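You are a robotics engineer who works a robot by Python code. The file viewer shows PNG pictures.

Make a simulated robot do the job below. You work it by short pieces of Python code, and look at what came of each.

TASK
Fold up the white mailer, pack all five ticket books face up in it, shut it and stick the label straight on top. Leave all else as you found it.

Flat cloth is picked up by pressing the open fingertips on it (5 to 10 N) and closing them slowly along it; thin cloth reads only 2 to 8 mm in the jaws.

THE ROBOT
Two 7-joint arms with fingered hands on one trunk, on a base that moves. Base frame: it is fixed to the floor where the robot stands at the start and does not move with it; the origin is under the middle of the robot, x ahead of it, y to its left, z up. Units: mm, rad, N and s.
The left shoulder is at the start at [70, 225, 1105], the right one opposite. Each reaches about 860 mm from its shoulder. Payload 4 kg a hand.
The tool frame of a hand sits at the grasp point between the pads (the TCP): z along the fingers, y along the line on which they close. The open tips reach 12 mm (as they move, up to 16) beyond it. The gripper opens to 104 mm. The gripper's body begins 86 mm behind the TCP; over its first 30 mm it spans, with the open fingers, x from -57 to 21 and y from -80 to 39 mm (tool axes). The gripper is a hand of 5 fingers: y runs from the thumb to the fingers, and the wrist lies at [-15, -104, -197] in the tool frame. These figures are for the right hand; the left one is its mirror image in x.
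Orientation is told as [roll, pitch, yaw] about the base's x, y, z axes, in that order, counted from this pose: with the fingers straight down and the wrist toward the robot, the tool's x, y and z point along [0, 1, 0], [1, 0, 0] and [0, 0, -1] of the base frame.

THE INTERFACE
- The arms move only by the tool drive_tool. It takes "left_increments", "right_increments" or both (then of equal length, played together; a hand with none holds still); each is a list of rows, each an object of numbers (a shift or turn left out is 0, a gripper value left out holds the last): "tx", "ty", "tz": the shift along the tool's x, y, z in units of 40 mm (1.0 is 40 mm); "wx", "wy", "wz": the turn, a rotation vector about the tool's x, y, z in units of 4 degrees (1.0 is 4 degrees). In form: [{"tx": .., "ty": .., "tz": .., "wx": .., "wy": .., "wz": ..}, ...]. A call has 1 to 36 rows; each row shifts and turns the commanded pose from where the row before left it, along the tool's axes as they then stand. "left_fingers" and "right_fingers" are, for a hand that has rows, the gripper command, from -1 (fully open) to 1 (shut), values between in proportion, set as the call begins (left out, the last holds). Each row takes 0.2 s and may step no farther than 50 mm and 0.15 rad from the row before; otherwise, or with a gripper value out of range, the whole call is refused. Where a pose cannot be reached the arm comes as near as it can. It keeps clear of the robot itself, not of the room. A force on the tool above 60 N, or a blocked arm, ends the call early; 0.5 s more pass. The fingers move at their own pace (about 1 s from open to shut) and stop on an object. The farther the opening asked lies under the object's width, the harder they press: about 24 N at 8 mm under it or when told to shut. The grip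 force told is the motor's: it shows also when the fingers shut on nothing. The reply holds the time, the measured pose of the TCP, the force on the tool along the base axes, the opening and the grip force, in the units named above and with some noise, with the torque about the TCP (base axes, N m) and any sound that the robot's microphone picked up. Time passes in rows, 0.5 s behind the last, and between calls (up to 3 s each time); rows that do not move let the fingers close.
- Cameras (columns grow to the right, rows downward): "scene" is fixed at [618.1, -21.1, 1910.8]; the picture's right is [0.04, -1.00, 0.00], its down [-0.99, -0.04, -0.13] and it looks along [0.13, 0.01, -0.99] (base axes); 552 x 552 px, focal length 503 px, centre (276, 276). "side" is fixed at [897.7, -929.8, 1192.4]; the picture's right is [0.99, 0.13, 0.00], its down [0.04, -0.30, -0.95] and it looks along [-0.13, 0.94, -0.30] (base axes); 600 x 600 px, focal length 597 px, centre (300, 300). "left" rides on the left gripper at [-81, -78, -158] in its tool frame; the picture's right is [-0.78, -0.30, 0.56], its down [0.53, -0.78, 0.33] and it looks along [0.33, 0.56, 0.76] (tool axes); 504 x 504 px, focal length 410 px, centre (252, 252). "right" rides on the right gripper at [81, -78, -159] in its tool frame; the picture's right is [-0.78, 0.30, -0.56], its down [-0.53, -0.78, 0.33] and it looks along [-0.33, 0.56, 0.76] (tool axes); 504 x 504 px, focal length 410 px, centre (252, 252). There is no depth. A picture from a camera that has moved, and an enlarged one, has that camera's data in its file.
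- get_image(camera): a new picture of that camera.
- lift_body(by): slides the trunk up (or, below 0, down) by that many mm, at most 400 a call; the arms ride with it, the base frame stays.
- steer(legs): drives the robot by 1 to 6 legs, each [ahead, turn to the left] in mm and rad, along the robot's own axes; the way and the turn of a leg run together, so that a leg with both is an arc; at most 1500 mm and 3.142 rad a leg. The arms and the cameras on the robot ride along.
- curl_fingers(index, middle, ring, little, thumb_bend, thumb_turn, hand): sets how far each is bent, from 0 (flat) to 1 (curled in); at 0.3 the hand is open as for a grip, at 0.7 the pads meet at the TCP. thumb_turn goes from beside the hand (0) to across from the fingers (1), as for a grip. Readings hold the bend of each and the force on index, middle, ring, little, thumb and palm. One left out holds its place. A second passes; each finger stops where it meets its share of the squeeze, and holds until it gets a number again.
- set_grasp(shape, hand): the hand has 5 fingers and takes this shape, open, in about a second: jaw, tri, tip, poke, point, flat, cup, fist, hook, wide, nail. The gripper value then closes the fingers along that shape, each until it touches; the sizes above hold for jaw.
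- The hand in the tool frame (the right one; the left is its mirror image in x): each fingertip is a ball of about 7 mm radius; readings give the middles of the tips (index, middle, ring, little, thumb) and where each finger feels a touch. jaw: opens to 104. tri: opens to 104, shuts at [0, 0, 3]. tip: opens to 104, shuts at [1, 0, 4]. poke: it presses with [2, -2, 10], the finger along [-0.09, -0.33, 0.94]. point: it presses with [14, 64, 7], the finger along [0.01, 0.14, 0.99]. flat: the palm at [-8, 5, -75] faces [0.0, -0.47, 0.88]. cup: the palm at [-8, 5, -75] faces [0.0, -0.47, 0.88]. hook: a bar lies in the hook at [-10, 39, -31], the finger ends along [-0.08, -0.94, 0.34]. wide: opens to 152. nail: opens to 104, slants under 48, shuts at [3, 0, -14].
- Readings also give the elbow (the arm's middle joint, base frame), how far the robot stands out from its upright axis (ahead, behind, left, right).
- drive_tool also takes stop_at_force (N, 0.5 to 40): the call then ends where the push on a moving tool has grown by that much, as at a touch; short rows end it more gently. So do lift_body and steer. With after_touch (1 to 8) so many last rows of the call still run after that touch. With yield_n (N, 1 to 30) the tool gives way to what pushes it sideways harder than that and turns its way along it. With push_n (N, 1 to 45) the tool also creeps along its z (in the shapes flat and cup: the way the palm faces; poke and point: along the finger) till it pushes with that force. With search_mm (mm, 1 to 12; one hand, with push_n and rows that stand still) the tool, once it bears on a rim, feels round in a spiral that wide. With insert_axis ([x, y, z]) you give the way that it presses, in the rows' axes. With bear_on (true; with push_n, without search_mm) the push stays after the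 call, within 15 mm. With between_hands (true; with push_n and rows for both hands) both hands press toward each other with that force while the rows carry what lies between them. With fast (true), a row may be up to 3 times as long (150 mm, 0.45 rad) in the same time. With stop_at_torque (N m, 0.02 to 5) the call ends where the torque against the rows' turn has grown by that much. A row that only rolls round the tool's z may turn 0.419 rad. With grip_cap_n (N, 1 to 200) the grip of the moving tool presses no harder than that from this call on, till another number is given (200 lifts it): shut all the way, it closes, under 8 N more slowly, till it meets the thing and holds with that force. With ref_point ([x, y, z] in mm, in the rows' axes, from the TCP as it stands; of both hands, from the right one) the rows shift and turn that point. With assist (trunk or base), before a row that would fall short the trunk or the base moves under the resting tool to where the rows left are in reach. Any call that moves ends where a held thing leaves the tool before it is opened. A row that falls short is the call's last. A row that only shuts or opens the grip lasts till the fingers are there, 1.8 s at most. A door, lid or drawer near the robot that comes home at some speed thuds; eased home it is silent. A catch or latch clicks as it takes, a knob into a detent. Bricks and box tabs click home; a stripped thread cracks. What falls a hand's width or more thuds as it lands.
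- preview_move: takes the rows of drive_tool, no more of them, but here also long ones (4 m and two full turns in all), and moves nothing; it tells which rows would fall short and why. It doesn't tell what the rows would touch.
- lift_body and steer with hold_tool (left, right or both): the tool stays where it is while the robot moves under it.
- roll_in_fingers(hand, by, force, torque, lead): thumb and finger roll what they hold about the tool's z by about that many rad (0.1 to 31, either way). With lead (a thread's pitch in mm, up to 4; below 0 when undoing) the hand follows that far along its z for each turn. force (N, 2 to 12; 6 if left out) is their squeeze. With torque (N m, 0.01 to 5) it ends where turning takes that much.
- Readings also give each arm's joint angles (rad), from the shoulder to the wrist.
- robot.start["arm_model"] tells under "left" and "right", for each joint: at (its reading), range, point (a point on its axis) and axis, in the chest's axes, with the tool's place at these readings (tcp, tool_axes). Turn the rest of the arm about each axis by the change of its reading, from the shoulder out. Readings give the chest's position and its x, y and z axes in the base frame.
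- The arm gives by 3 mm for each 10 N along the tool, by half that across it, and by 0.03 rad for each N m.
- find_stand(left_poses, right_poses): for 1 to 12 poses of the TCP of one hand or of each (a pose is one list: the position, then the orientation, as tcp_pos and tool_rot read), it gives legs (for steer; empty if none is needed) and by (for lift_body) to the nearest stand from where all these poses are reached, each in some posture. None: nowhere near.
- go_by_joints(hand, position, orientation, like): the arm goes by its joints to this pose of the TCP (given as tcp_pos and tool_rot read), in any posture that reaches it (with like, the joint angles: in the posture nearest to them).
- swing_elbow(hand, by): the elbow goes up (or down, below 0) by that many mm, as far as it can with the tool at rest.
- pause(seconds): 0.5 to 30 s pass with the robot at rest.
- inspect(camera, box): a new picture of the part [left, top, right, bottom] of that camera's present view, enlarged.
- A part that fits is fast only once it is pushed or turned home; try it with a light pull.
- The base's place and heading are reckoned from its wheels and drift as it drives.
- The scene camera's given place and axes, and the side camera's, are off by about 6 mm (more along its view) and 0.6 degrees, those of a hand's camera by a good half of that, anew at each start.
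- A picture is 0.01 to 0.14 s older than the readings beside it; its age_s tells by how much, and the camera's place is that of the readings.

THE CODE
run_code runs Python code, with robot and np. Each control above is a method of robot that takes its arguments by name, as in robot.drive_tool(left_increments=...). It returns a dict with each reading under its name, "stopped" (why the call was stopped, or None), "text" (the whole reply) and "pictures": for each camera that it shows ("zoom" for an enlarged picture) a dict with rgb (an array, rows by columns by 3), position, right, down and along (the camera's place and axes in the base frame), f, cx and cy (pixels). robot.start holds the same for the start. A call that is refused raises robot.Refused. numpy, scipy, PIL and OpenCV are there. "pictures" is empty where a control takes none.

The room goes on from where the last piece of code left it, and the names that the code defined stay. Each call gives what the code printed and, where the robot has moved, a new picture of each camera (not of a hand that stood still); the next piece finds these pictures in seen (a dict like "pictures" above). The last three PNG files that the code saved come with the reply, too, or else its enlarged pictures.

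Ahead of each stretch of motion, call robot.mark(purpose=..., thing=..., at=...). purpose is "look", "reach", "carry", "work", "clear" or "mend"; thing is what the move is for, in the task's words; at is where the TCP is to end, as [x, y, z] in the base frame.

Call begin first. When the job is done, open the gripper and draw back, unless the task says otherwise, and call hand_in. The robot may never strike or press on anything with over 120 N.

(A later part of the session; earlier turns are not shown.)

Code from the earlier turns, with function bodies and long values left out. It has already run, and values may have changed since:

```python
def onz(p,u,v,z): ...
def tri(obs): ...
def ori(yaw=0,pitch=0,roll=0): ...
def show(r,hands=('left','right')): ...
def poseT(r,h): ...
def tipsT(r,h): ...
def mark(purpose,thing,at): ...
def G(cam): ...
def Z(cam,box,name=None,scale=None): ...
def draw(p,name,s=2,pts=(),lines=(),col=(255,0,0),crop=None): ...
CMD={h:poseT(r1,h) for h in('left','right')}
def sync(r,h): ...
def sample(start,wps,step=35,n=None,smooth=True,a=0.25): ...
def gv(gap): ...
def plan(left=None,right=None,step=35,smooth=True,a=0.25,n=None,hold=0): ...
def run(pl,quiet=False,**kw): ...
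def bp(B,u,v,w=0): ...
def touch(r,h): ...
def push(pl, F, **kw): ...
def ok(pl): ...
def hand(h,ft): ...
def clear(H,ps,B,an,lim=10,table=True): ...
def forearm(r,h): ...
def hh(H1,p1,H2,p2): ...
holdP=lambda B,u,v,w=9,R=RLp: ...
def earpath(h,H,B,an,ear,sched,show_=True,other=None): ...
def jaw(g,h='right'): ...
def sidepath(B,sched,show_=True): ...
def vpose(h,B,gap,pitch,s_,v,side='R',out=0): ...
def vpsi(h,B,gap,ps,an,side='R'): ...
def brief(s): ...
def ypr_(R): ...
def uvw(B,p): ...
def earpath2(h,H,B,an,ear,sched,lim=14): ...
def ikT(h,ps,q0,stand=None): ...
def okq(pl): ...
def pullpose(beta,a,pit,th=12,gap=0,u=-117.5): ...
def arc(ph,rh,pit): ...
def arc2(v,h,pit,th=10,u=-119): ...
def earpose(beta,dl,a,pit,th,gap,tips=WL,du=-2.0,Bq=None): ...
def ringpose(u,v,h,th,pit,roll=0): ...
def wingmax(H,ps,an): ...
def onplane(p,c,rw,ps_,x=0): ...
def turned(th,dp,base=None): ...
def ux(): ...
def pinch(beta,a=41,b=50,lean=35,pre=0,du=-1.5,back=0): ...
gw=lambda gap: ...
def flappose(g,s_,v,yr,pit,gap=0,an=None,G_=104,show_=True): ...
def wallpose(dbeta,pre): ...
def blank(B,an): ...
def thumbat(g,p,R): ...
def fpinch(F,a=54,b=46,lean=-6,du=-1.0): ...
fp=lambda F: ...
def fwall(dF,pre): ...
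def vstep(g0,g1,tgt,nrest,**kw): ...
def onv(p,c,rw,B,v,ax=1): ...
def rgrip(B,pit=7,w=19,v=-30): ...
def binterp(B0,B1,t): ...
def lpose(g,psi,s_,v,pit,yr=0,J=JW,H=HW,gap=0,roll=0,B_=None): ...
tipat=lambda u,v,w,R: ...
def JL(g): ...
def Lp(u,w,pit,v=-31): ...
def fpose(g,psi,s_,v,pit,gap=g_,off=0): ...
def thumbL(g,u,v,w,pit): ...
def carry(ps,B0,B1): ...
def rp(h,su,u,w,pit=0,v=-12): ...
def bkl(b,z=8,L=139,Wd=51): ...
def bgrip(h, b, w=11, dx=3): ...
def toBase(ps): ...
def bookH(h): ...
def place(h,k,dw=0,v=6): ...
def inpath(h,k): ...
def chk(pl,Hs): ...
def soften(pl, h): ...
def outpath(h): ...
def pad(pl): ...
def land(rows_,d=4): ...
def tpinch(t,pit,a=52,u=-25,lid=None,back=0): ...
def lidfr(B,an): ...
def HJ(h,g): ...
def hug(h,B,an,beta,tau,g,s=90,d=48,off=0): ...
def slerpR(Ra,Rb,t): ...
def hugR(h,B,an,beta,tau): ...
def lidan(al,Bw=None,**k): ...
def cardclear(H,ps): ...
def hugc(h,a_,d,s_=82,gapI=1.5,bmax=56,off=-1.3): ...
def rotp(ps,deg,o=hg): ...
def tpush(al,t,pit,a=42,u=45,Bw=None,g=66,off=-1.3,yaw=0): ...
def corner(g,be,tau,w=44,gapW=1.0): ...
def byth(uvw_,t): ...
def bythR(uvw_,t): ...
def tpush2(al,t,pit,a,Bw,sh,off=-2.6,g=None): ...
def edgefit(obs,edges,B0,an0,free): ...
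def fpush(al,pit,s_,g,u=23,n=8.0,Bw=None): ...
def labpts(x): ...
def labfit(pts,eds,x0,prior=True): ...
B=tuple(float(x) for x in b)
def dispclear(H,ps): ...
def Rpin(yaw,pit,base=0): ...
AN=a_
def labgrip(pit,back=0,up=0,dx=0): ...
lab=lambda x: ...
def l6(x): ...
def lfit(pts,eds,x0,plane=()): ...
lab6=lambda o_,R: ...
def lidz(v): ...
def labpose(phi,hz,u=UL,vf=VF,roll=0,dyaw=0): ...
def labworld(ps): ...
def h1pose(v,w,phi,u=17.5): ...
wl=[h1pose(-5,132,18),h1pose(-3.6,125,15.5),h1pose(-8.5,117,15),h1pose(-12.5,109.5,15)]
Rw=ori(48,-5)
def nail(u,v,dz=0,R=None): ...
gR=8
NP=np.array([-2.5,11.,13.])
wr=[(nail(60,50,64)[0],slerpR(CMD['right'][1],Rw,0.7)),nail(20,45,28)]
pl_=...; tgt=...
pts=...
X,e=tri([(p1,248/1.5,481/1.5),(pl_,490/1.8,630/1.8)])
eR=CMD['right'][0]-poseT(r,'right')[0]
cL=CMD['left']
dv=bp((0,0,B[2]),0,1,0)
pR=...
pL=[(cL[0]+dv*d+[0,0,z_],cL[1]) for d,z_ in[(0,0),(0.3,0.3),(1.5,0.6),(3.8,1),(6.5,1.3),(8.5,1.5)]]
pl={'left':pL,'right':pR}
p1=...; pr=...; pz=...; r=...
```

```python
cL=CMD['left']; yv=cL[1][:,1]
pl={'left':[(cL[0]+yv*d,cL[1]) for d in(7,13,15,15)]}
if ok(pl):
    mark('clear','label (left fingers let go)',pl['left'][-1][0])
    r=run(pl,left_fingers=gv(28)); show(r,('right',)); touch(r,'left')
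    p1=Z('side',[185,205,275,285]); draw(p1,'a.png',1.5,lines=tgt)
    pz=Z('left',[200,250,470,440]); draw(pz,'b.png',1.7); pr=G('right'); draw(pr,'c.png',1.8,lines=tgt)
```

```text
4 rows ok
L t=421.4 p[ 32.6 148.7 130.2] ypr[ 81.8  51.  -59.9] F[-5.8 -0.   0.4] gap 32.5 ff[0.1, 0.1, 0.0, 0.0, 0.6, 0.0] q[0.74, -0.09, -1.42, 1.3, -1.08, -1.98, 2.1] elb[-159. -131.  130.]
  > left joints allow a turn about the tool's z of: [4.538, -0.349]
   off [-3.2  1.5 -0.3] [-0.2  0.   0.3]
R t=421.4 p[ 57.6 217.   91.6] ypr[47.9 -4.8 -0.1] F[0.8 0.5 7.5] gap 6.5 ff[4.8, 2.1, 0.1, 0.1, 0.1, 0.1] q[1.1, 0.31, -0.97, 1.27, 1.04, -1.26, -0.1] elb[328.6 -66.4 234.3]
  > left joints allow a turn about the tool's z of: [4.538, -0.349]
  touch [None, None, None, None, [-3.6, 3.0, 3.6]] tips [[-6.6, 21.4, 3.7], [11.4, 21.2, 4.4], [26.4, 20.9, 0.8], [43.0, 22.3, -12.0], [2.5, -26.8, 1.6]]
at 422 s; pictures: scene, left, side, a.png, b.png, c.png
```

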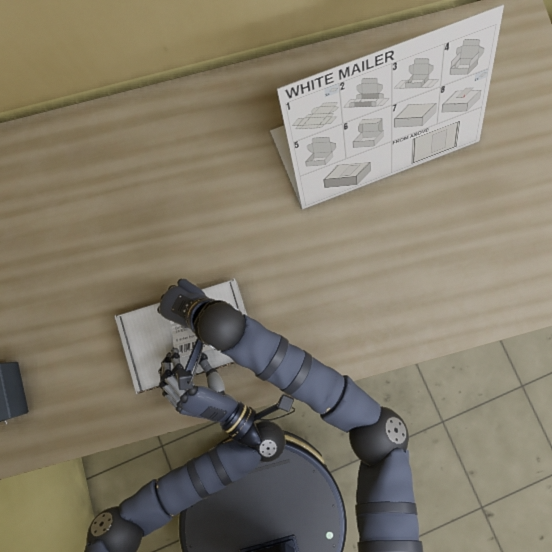

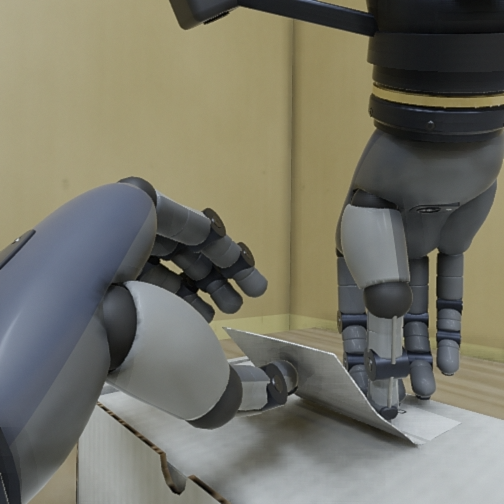

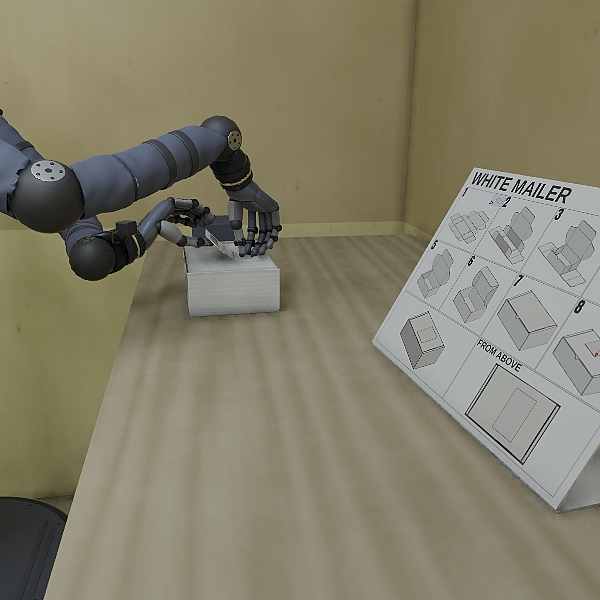

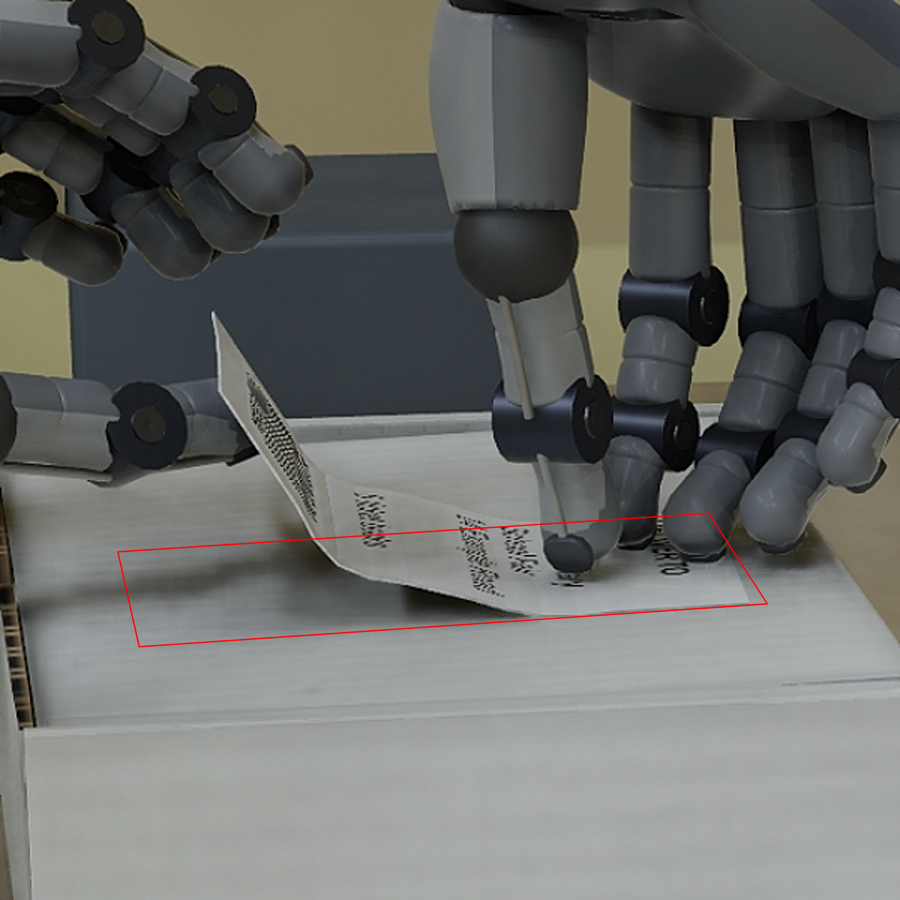

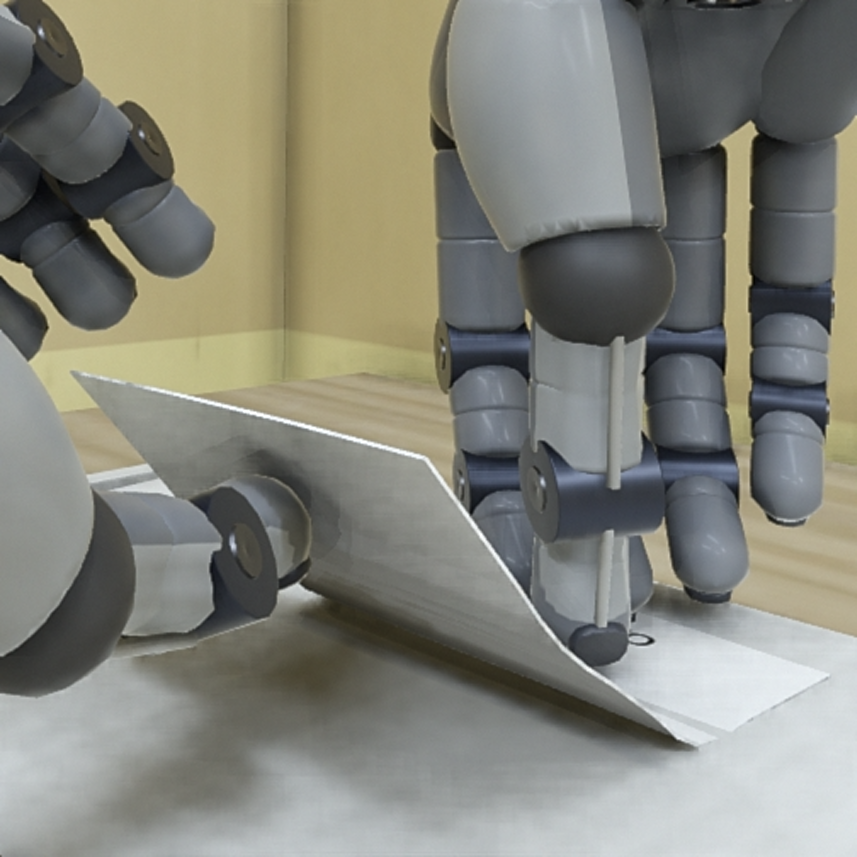

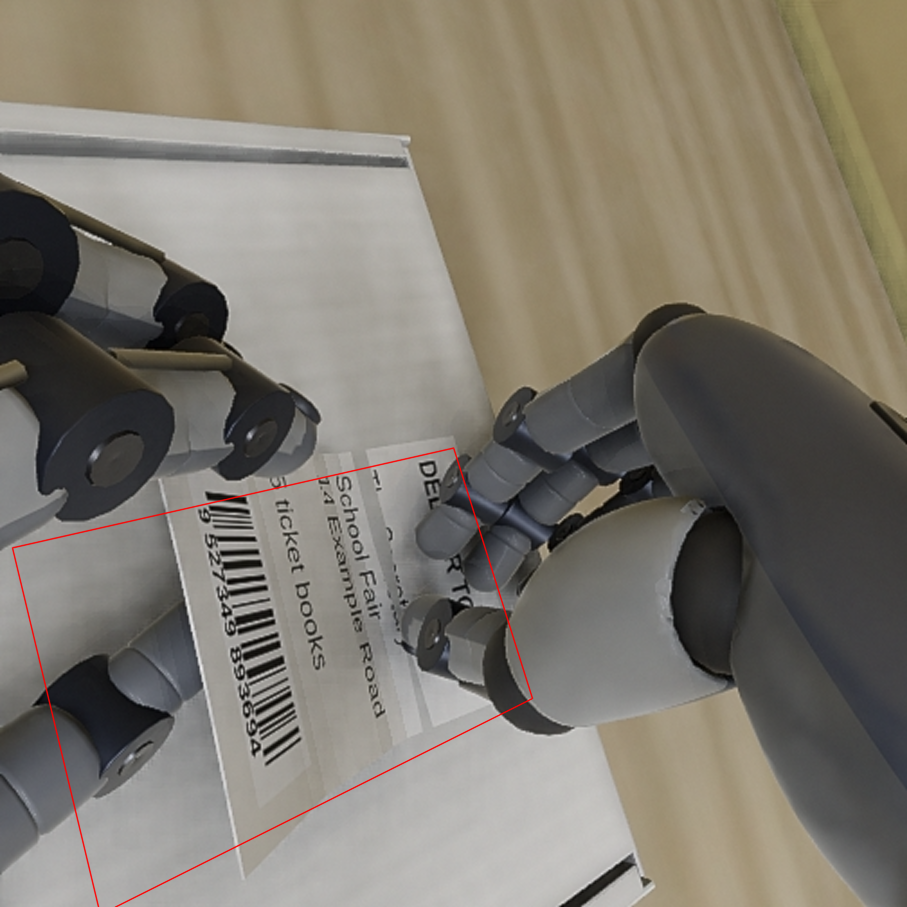

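```python
r=robot.pause(seconds=0.5); show(r); touch(r,'left'); print(r['left_moment'],r['left_bend'])
p1=Z('side',[185,205,275,285]); draw(p1,'a.png',1.5,lines=tgt,pts=list(tipsT(r,'left')))
print(clear(hand('left',r['left_fingertips']),poseT(r,'left'),B,AN,30)[:3])
```

```text
L t=422.6 p[ 35.1 146.6 130.6] ypr[ 81.5  50.9 -60.1] F[-0.9  0.1  0. ] gap 28.0 ff[0.0, 0.1, 0.0, 0.1, 0.0, 0.0] q[0.74, -0.09, -1.42, 1.3, -1.08, -1.98, 2.1] elb[-156.3 -128.4  126.2]
R t=422.6 p[ 57.6 217.3  93.1] ypr[47.9 -4.8 -0.1] F[-0.2 -0.5  7.6] gap 6.5 ff[7.5, 0.6, 0.1, 0.0, 0.0, 0.0] q[1.1, 0.31, -0.97, 1.27, 1.04, -1.26, -0.1] elb[328.6 -66.4 234.3]
  touch [None, None, None, None, None] tips [[-6.6, 21.4, 3.7], [11.4, 21.2, 4.4], [26.4, 20.9, 0.8], [43.0, 22.3, -12.0], [-0.3, -22.1, 3.5]]
[0.0, -0.01, 0.02] [0.6, 0.59, 0.6, 0.6, 0.59, 1.0]
[(20.2, 'F', 'T1', [36, -188, -6]), (22.3, 'lid', 'T2', [20, 282, -33]), (24.2, 'tuck', 'T2', [30, 270, 4])]
at 423 s; pictures: scene, side, a.png
```

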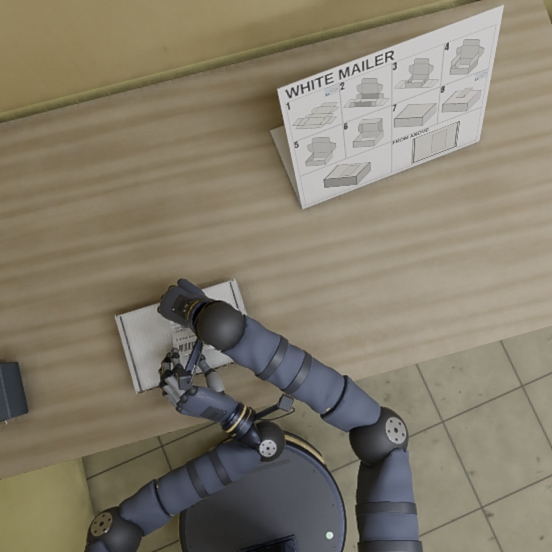

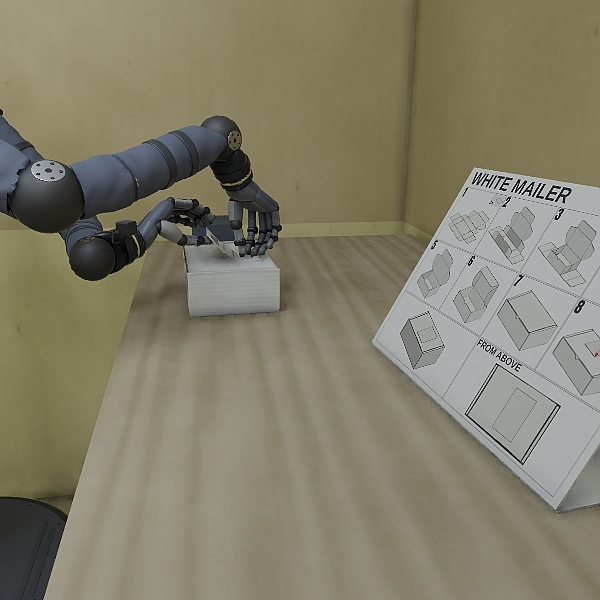

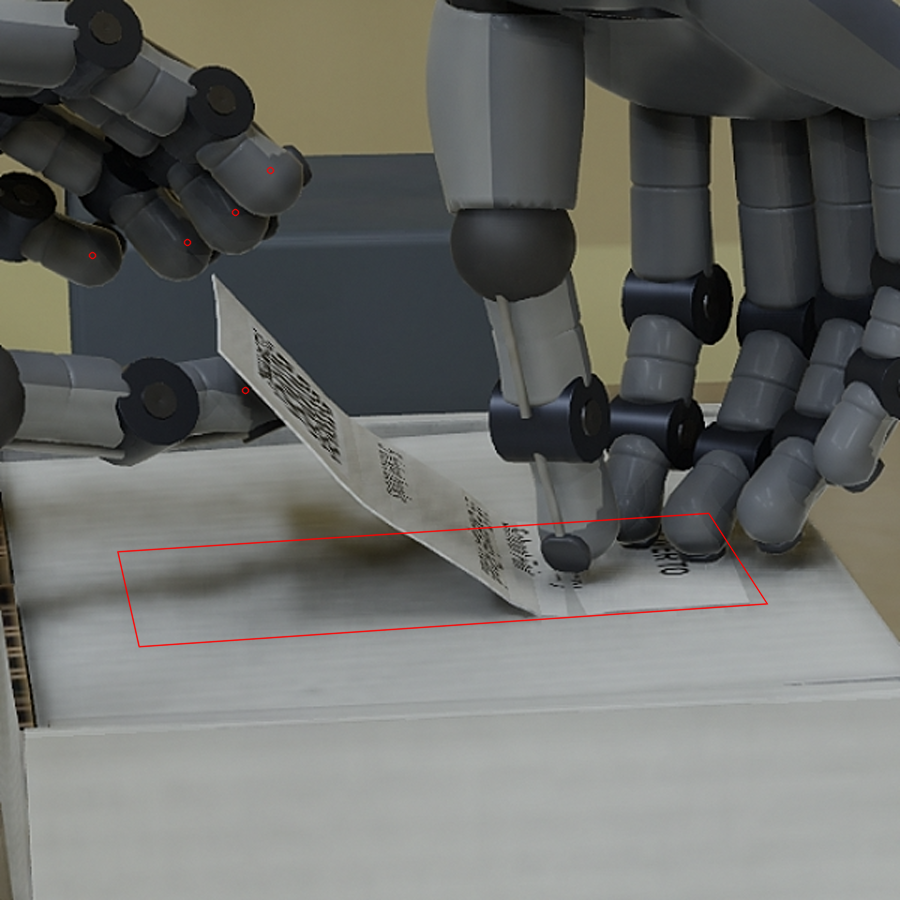

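```python
pr=G('right'); draw(pr,'c.png',1.8); pz=Z('left',[200,250,470,440]); draw(pz,'b.png',1.7); p2=Z('scene',[150,290,240,380]); draw(p2,'a.png',1.6)
```

```text
at 423 s; pictures: c.png, b.png, a.png
```

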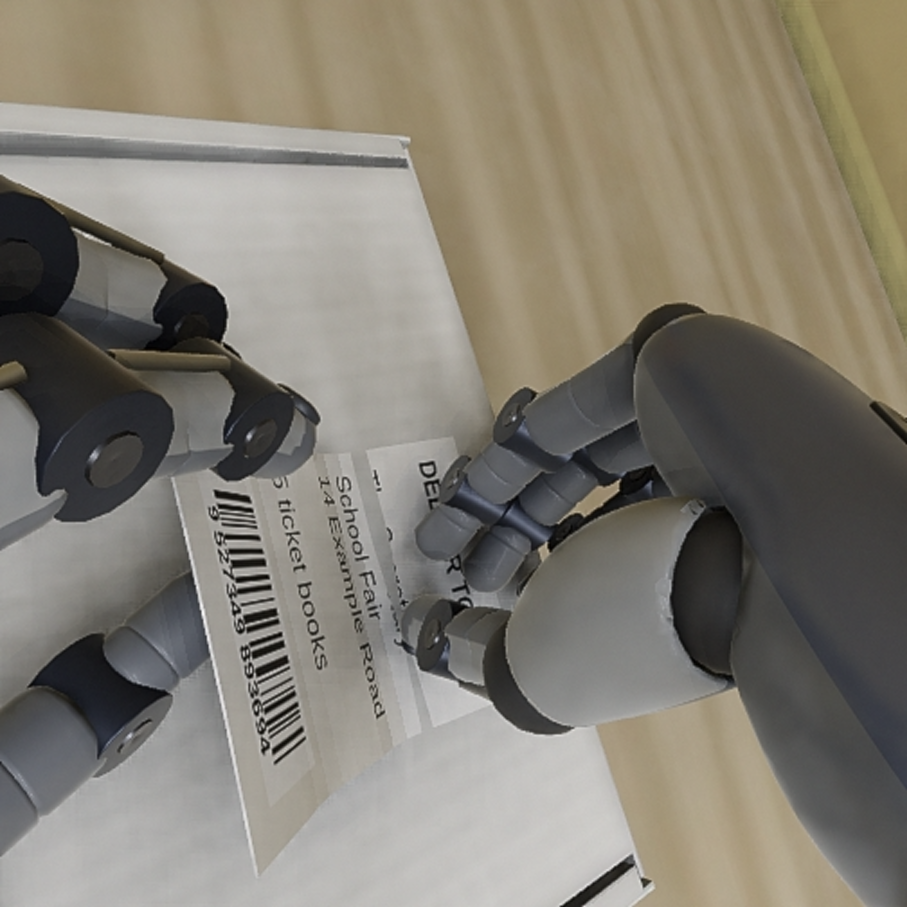

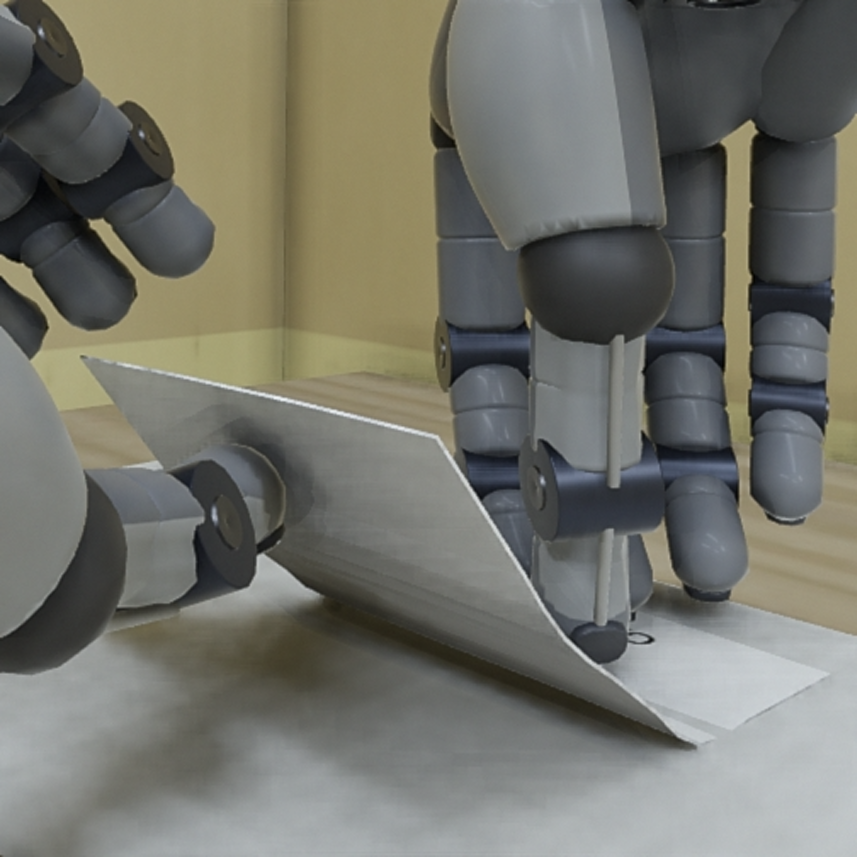

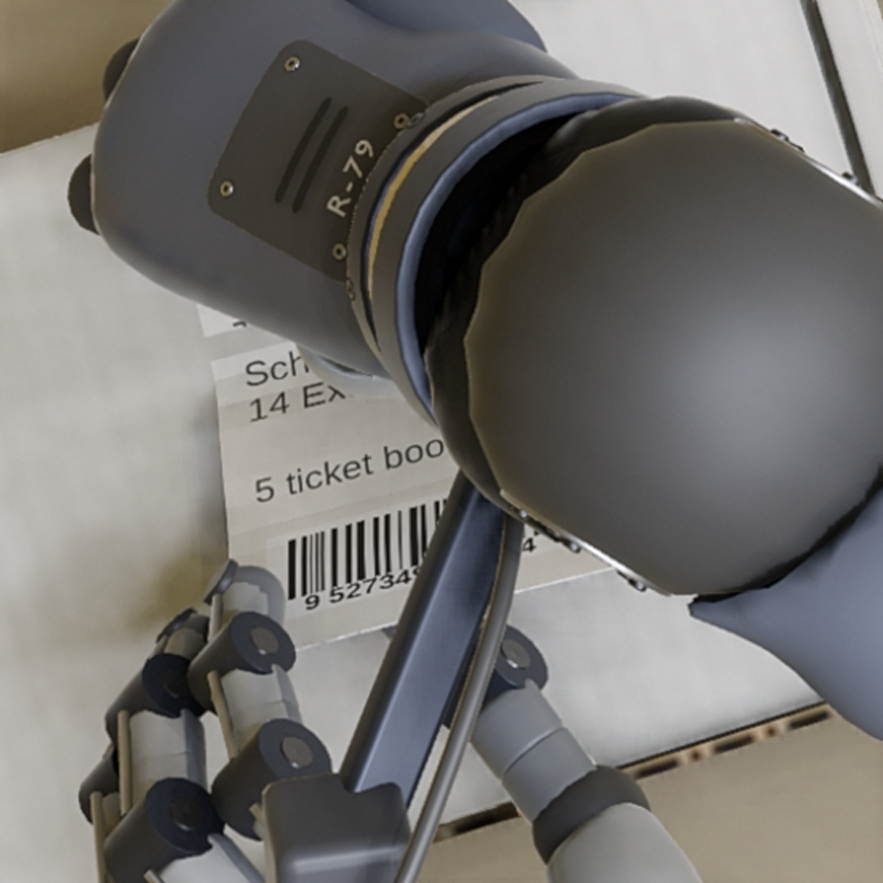

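```python
o=lambda c,rw,z=79.8:uvw(B,onz(pr,c/1.8,rw/1.8,z)).round(1)
print('FL',o(452,437),'left edge',o(368,448),'right edge',o(433,728),o(488,705),'far edge',o(459,456),'lid back edge',o(406,168,80),o(634,857,80))
NR,e=tri([(p1,218/1.5,352/1.5),(pr,259/1.8,878/1.8),(pz,438/1.7,436/1.7)]); NL,e2=tri([(p1,213/1.5,275/1.5),(pz,81/1.7,356/1.7)]); FR,e3=tri([(p1,747/1.5,602/1.5),(pz,830/1.7,675/1.7)])
print('NR',uvw(B,NR).round(1),e.round(1),'NL',uvw(B,NL).round(1),e2.round(1),'FR',uvw(B,FR).round(1),e3.round(1))
```

```text
FL [-21.6  59.2  79.8] left edge [-23.4  30.9  79.8] right edge [52.  25.3 79.8] [52.9 43.5 79.8] far edge [-15.6  59.6  79.8] lid back edge [-110.6   74.    80. ] [109.9  75.8  80. ]
NR [ 49.1 -38.4 129.2] [1.3 0.8 1.1] NL [-22.9 -35.8 129.2] [0.3 0.3] FR [55.2 54.4 80.7] [0.6 0.6]
at 423 s; pictures: none, as the robot has not moved
```

```python
pmR=poseT(r,'right'); CMD['right']=(pmR[0]+[0,0,-3.2],pmR[1]); cR=CMD['right']
pl={'right':[(cR[0]+[0,0,d],cR[1]) for d in(3,7,10,11)]}
mark('work','label (ease the fingertips off the tacked end)',pl['right'][-1][0])
r=run(pl); show(r,('left',))
p1=Z('side',[185,205,275,285]); draw(p1,'a.png',1.5,lines=tgt)
pr=G('right'); draw(pr,'c.png',1.8); pz=Z('left',[200,250,470,440]); draw(pz,'b.png',1.7)
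```

```text
R t=423.7 p[ 59.2 216.2  98.1] ypr[48.1 -5.2  0.2] F[ 0.9 -0.6  0.2] gap 7.8 ff[0.1, 0.0, 0.0, 0.0, 0.0, 0.1] q[1.11, 0.31, -0.96, 1.27, 1.05, -1.28, -0.09] elb[330.4 -64.5 233.8]
  > right joints allow a turn about the tool's z of: [2.269, -1.047]
   off [ 1.5 -1.1 -2.8] [-0.5 -0.1  0.1]
L t=423.7 p[ 35.5 148.7 129.6] ypr[ 81.5  50.9 -59.9] F[ 0.3 -0.4  0. ] gap 28.0 ff[0.0, 0.1, 0.1, 0.1, 0.0, 0.1] q[0.74, -0.09, -1.42, 1.3, -1.08, -1.98, 2.1] elb[-156.3 -130.   128.8]
  > right joints allow a turn about the tool's z of: [2.269, -1.047]
at 424 s; pictures: scene, right, side, a.png, c.png, b.png
```

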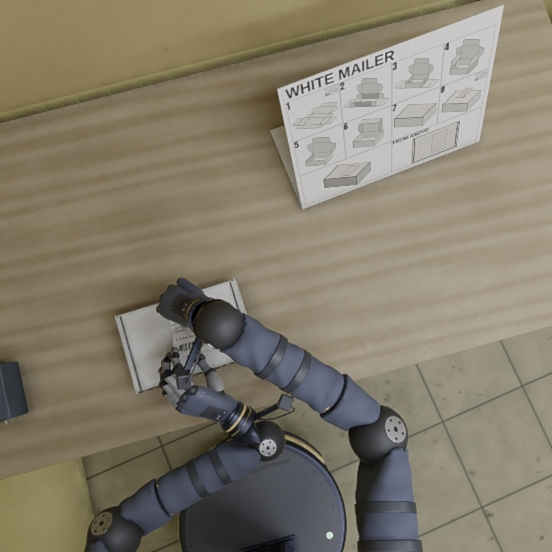

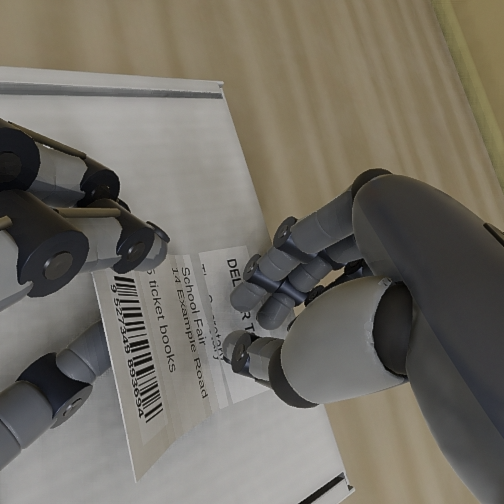

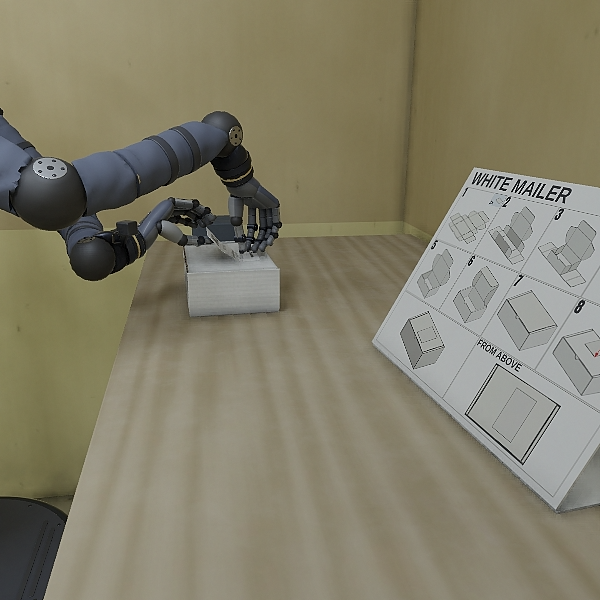

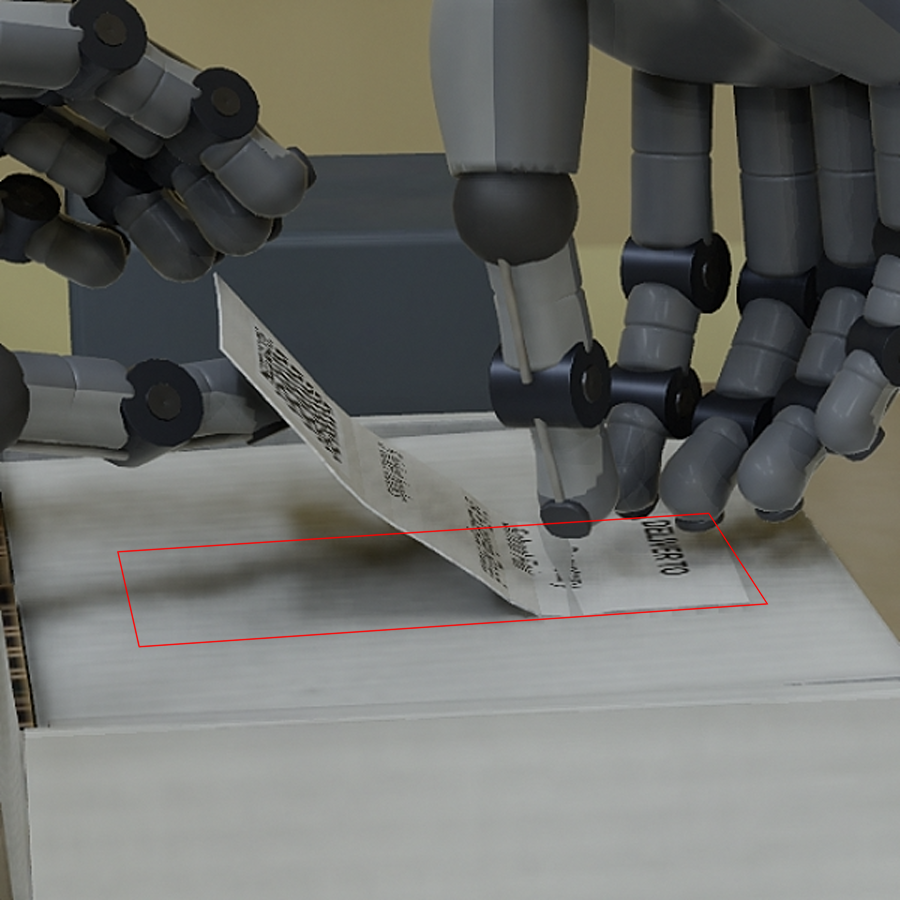

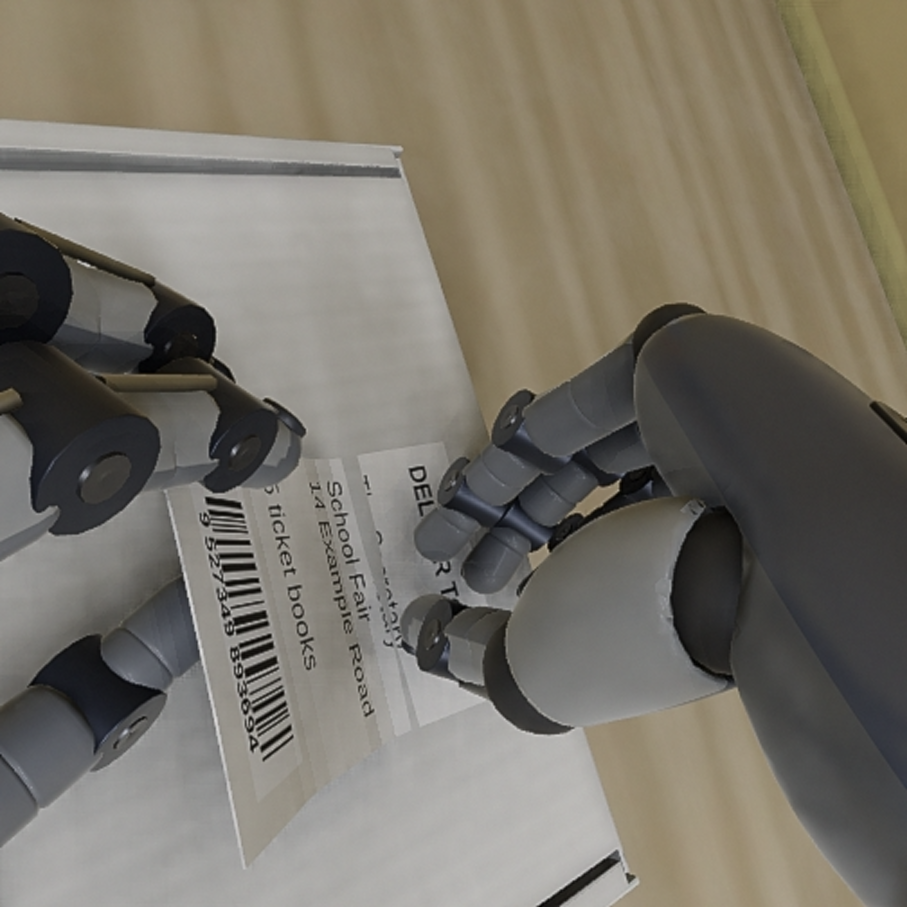

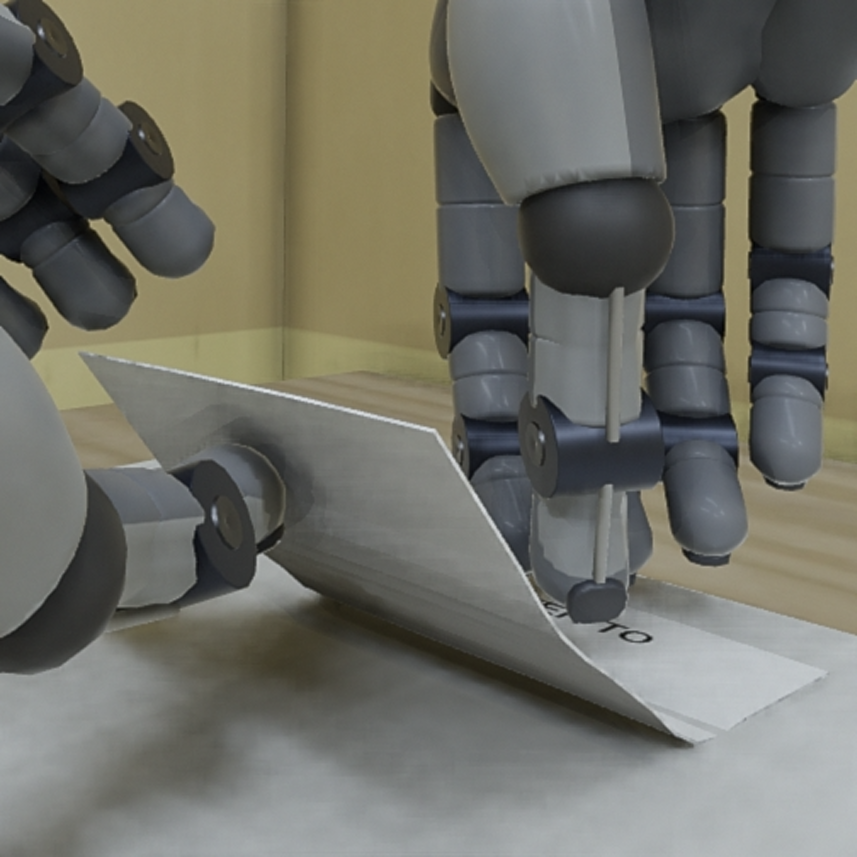

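```python
pz=Z('right',[170,220,370,420]); draw(pz,'a.png',1.8)
o=lambda c,rw,z=79.8:uvw(B,onz(pr,c/1.8,rw/1.8,z)).round(1)
print('FL',o(443,443),'left edge',o(358,455),'right edge',o(419,727),o(478,706),'lid back edge',o(400,177,80),o(617,851,80),'lid left',o(0,167,77))
```

```text
FL [-23.2  59.7  79.8] left edge [-25.   30.7  79.8] right edge [50.  24.9 79.8] [51.8 44.4 79.8] lid back edge [-112.8   74.9   80. ] [107.2  75.6  80. ] lid left [-112.9  -39.2   77. ]
at 424 s; pictures: a.png
```

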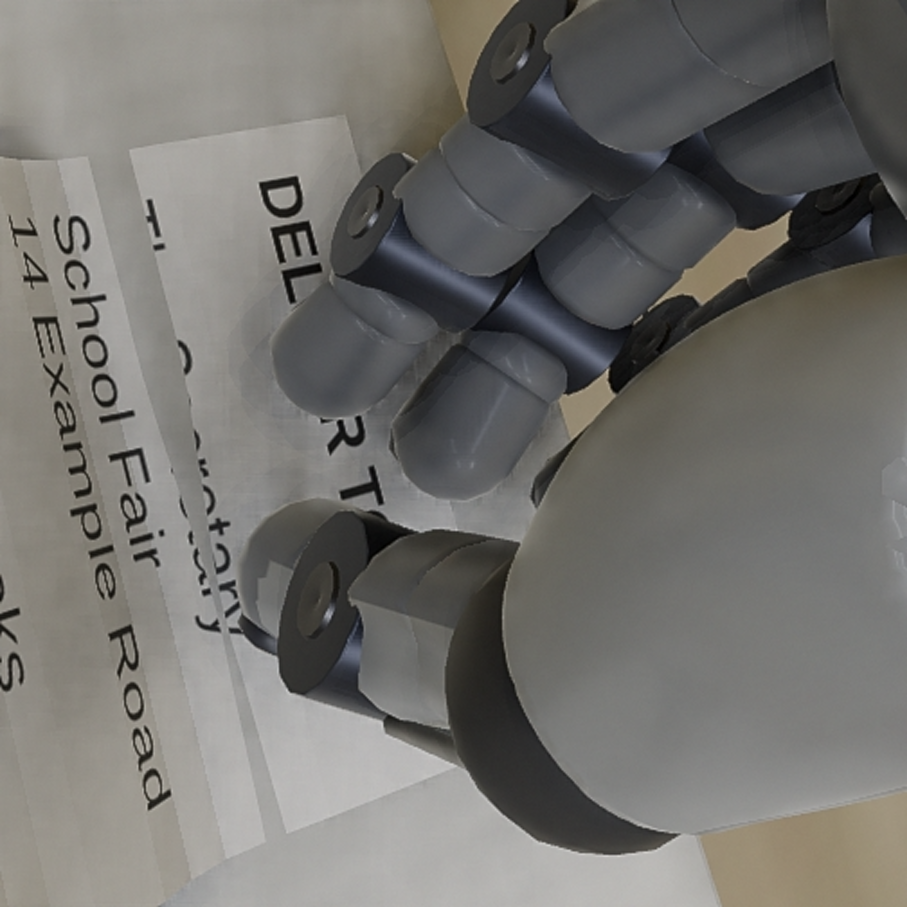

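```python
cL=CMD['left']; Hl=hand('left',r['left_fingertips']); Rend=ori(-12,42); pmR=poseT(r,'right'); Hr=hand('right',r['right_fingertips'])
wl=[(cL[0]+bp((0,0,B[2]),-3,-18,-3),cL[1]),(cL[0]+bp((0,0,B[2]),-12,-42,0),slerpR(cL[1],Rend,0.05)),(np.array([-50,70,150.]),slerpR(cL[1],Rend,0.45)),(np.array([-170,55,175.]),Rend)]
pL=sample(CMD['left'],wl[:2],n=5,a=0.0001)
pL=pL+sample(pL[-1],wl[2:],step=30)
for p in pL: print(uvw(B,p[0]).round(),[c[:3] for c in clear(Hl,p,B,AN,30) if c[1][0]!='e'][:2],hh(Hl,p,Hr,pmR)[0],dispclear(Hl,p)[0],(p[0]+p[1]@[15,-104,-197]).round())
pl={'left':pL}; ok(pl)
```

```text
[ -7. -41. 128.] [(17.8, 'F', 'T2'), (20.3, 'lid', 'T2')] 49 311 [139. -57. 101.]
[ -9. -50. 128.] [(16.5, 'F', 'T2'), (19.6, 'lid', 'T2')] 57 310 [138. -66. 100.]
[-11. -58. 128.] [(16.1, 'F', 'T2'), (20.0, 'lid', 'T2')] 65 308 [133. -76. 101.]
[-14. -66. 129.] [(17.7, 'F', 'T2'), (22.6, 'lid', 'T2')] 71 306 [128. -86. 103.]
[-18. -74. 131.] [(21.9, 'F', 'T3'), (26.8, 'lid', 'T3')] 72 304 [121. -95. 106.]
[-27. -80. 133.] [(25.8, 'F', 'T3')] 73 296 [ 104. -105.  111.]
[-45. -89. 138.] [] 77 281 [  70. -122.  122.]
[-66. -98. 143.] [] 86 263 [  30. -138.  137.]
[ -88. -105.  148.] [] 97 246 [ -11. -149.  153.]
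[-110. -109.  154.] [] 110 228 [ -53. -155.  170.]
[-134. -112.  159.] [] 125 212 [ -94. -159.  188.]
[-158. -115.  164.] [] 142 196 [-135. -159.  207.]
[-182. -116.  169.] [] 161 182 [-176. -156.  226.]
[-204. -117.  173.] [] 177 171 [-210. -150.  243.]
[-215. -116.  175.] [] 186 165 [-228. -146.  252.]
15 rows ok
at 424 s; pictures: scene, side
```

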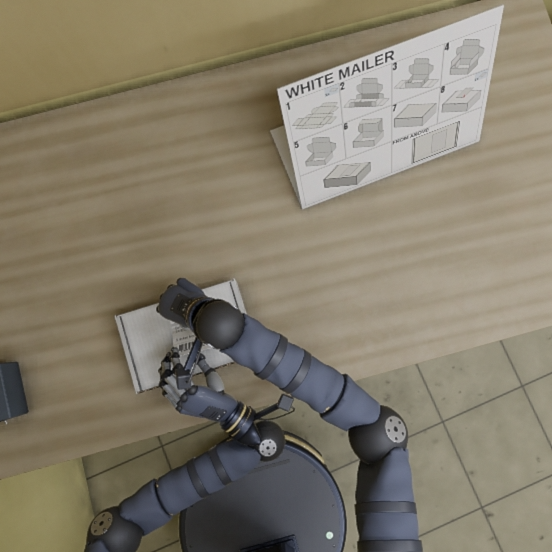

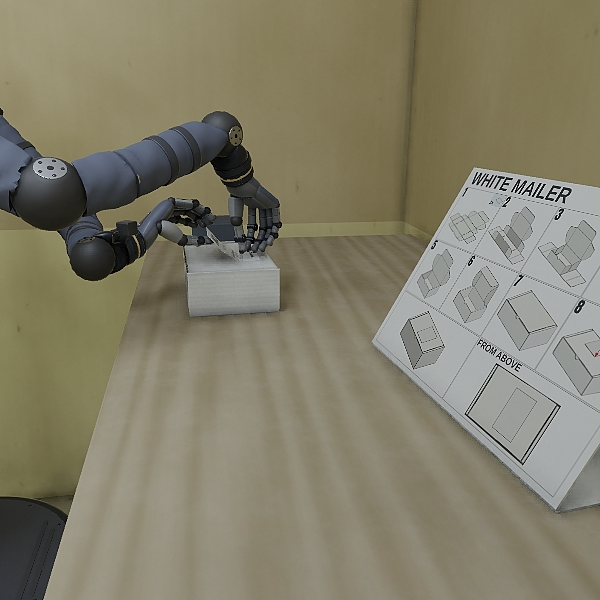

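```python
print(r['time'])
sync(r,'right'); cR=CMD['right']
print('nail point',uvw(B,cR[0]+cR[1]@NP).round(1))
mark('work','far end of the label (hold it down)',cR[0]+[0,0,-7])
r=run({'right':[(cR[0]+[0,0,-d],cR[1]) for d in(3,5.5)]},quiet=True)
r=push({'right':[CMD['right']]*3},8,bear_on=True); touch(r,'right')
cL=CMD['left']
wl=[(cL[0]+bp((0,0,B[2]),0,-18,-3),cL[1]),(cL[0]+bp((0,0,B[2]),-4,-42,0),slerpR(cL[1],Rend,0.03)),(np.array([-50,70,150.]),slerpR(cL[1],Rend,0.45)),(np.array([-170,55,175.]),Rend)]
pL=sample(CMD['left'],wl[:2],n=5,a=0.0001); pL=pL+sample(pL[-1],wl[2:],step=30)
pl={'left':pL}
if ok(pl):
    mark('clear','label (left thumb out from under it)',pL[-1][0])
    r=run(pl); show(r,('right',))
    p1=Z('side',[185,205,275,285]); draw(p1,'a.png',1.5,lines=tgt)
    pr=G('right'); draw(pr,'c.png',1.8,lines=tgt)
```

```text
423.7
nail point [14.6 44.1 84.1]
R t=425.4 p[ 57.2 217.5  91.7] ypr[48.2 -4.7  0.1] F[-0.9  1.3  7.5] gap 7.7 ff[6.3, 1.1, 0.0, 0.0, 0.1, 0.0] q[1.09, 0.31, -0.96, 1.27, 1.04, -1.26, -0.1] elb[327.1 -69.2 230.9]
  > right joints allow a turn about the tool's z of: [2.269, -1.047]
   off [-2.   1.4 -0.9] [0.5 0.3 0.1]
  touch [[-0.8, -0.4, 7.2], [-2.5, -2.6, 8.6], None, None, None] tips [[6.3, 11.4, 3.9], [-11.0, 10.2, 2.6], [-27.7, 12.2, 0.1], [-42.3, 13.7, -12.1], [-0.2, -11.9, 2.6]]
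15 rows ok
L t=429.0 p[-169.3   52.6  175.6] ypr[-11.8  41.9  -0.2] F[ 0.6 -0.5  1.2] gap 28.0 ff[0.0, 0.1, 0.0, 0.0, 0.1, 0.0] q[0.65, 1.22, -1.13, 2.51, -0.31, -1.03, 1.49] elb[-513.5 -265.   269.9]
  > left joints allow a turn about the tool's z of: [0.698, 0.0]
   off [ 0.7 -2.4  0.6] [-0.1 -0.2  0. ]
R t=429.0 p[ 56.9 216.3  92.4] ypr[48.1 -4.6 -0.2] F[0.2 0.3 8.3] gap 6.9 ff[4.0, 4.0, 0.0, 0.0, 0.1, 0.0] q[1.09, 0.31, -0.96, 1.28, 1.04, -1.25, -0.1] elb[328.8 -69.6 230.1]
  > left joints allow a turn about the tool's z of: [0.698, 0.0]
at 429 s; pictures: scene, right, left, side, a.png, c.png
```

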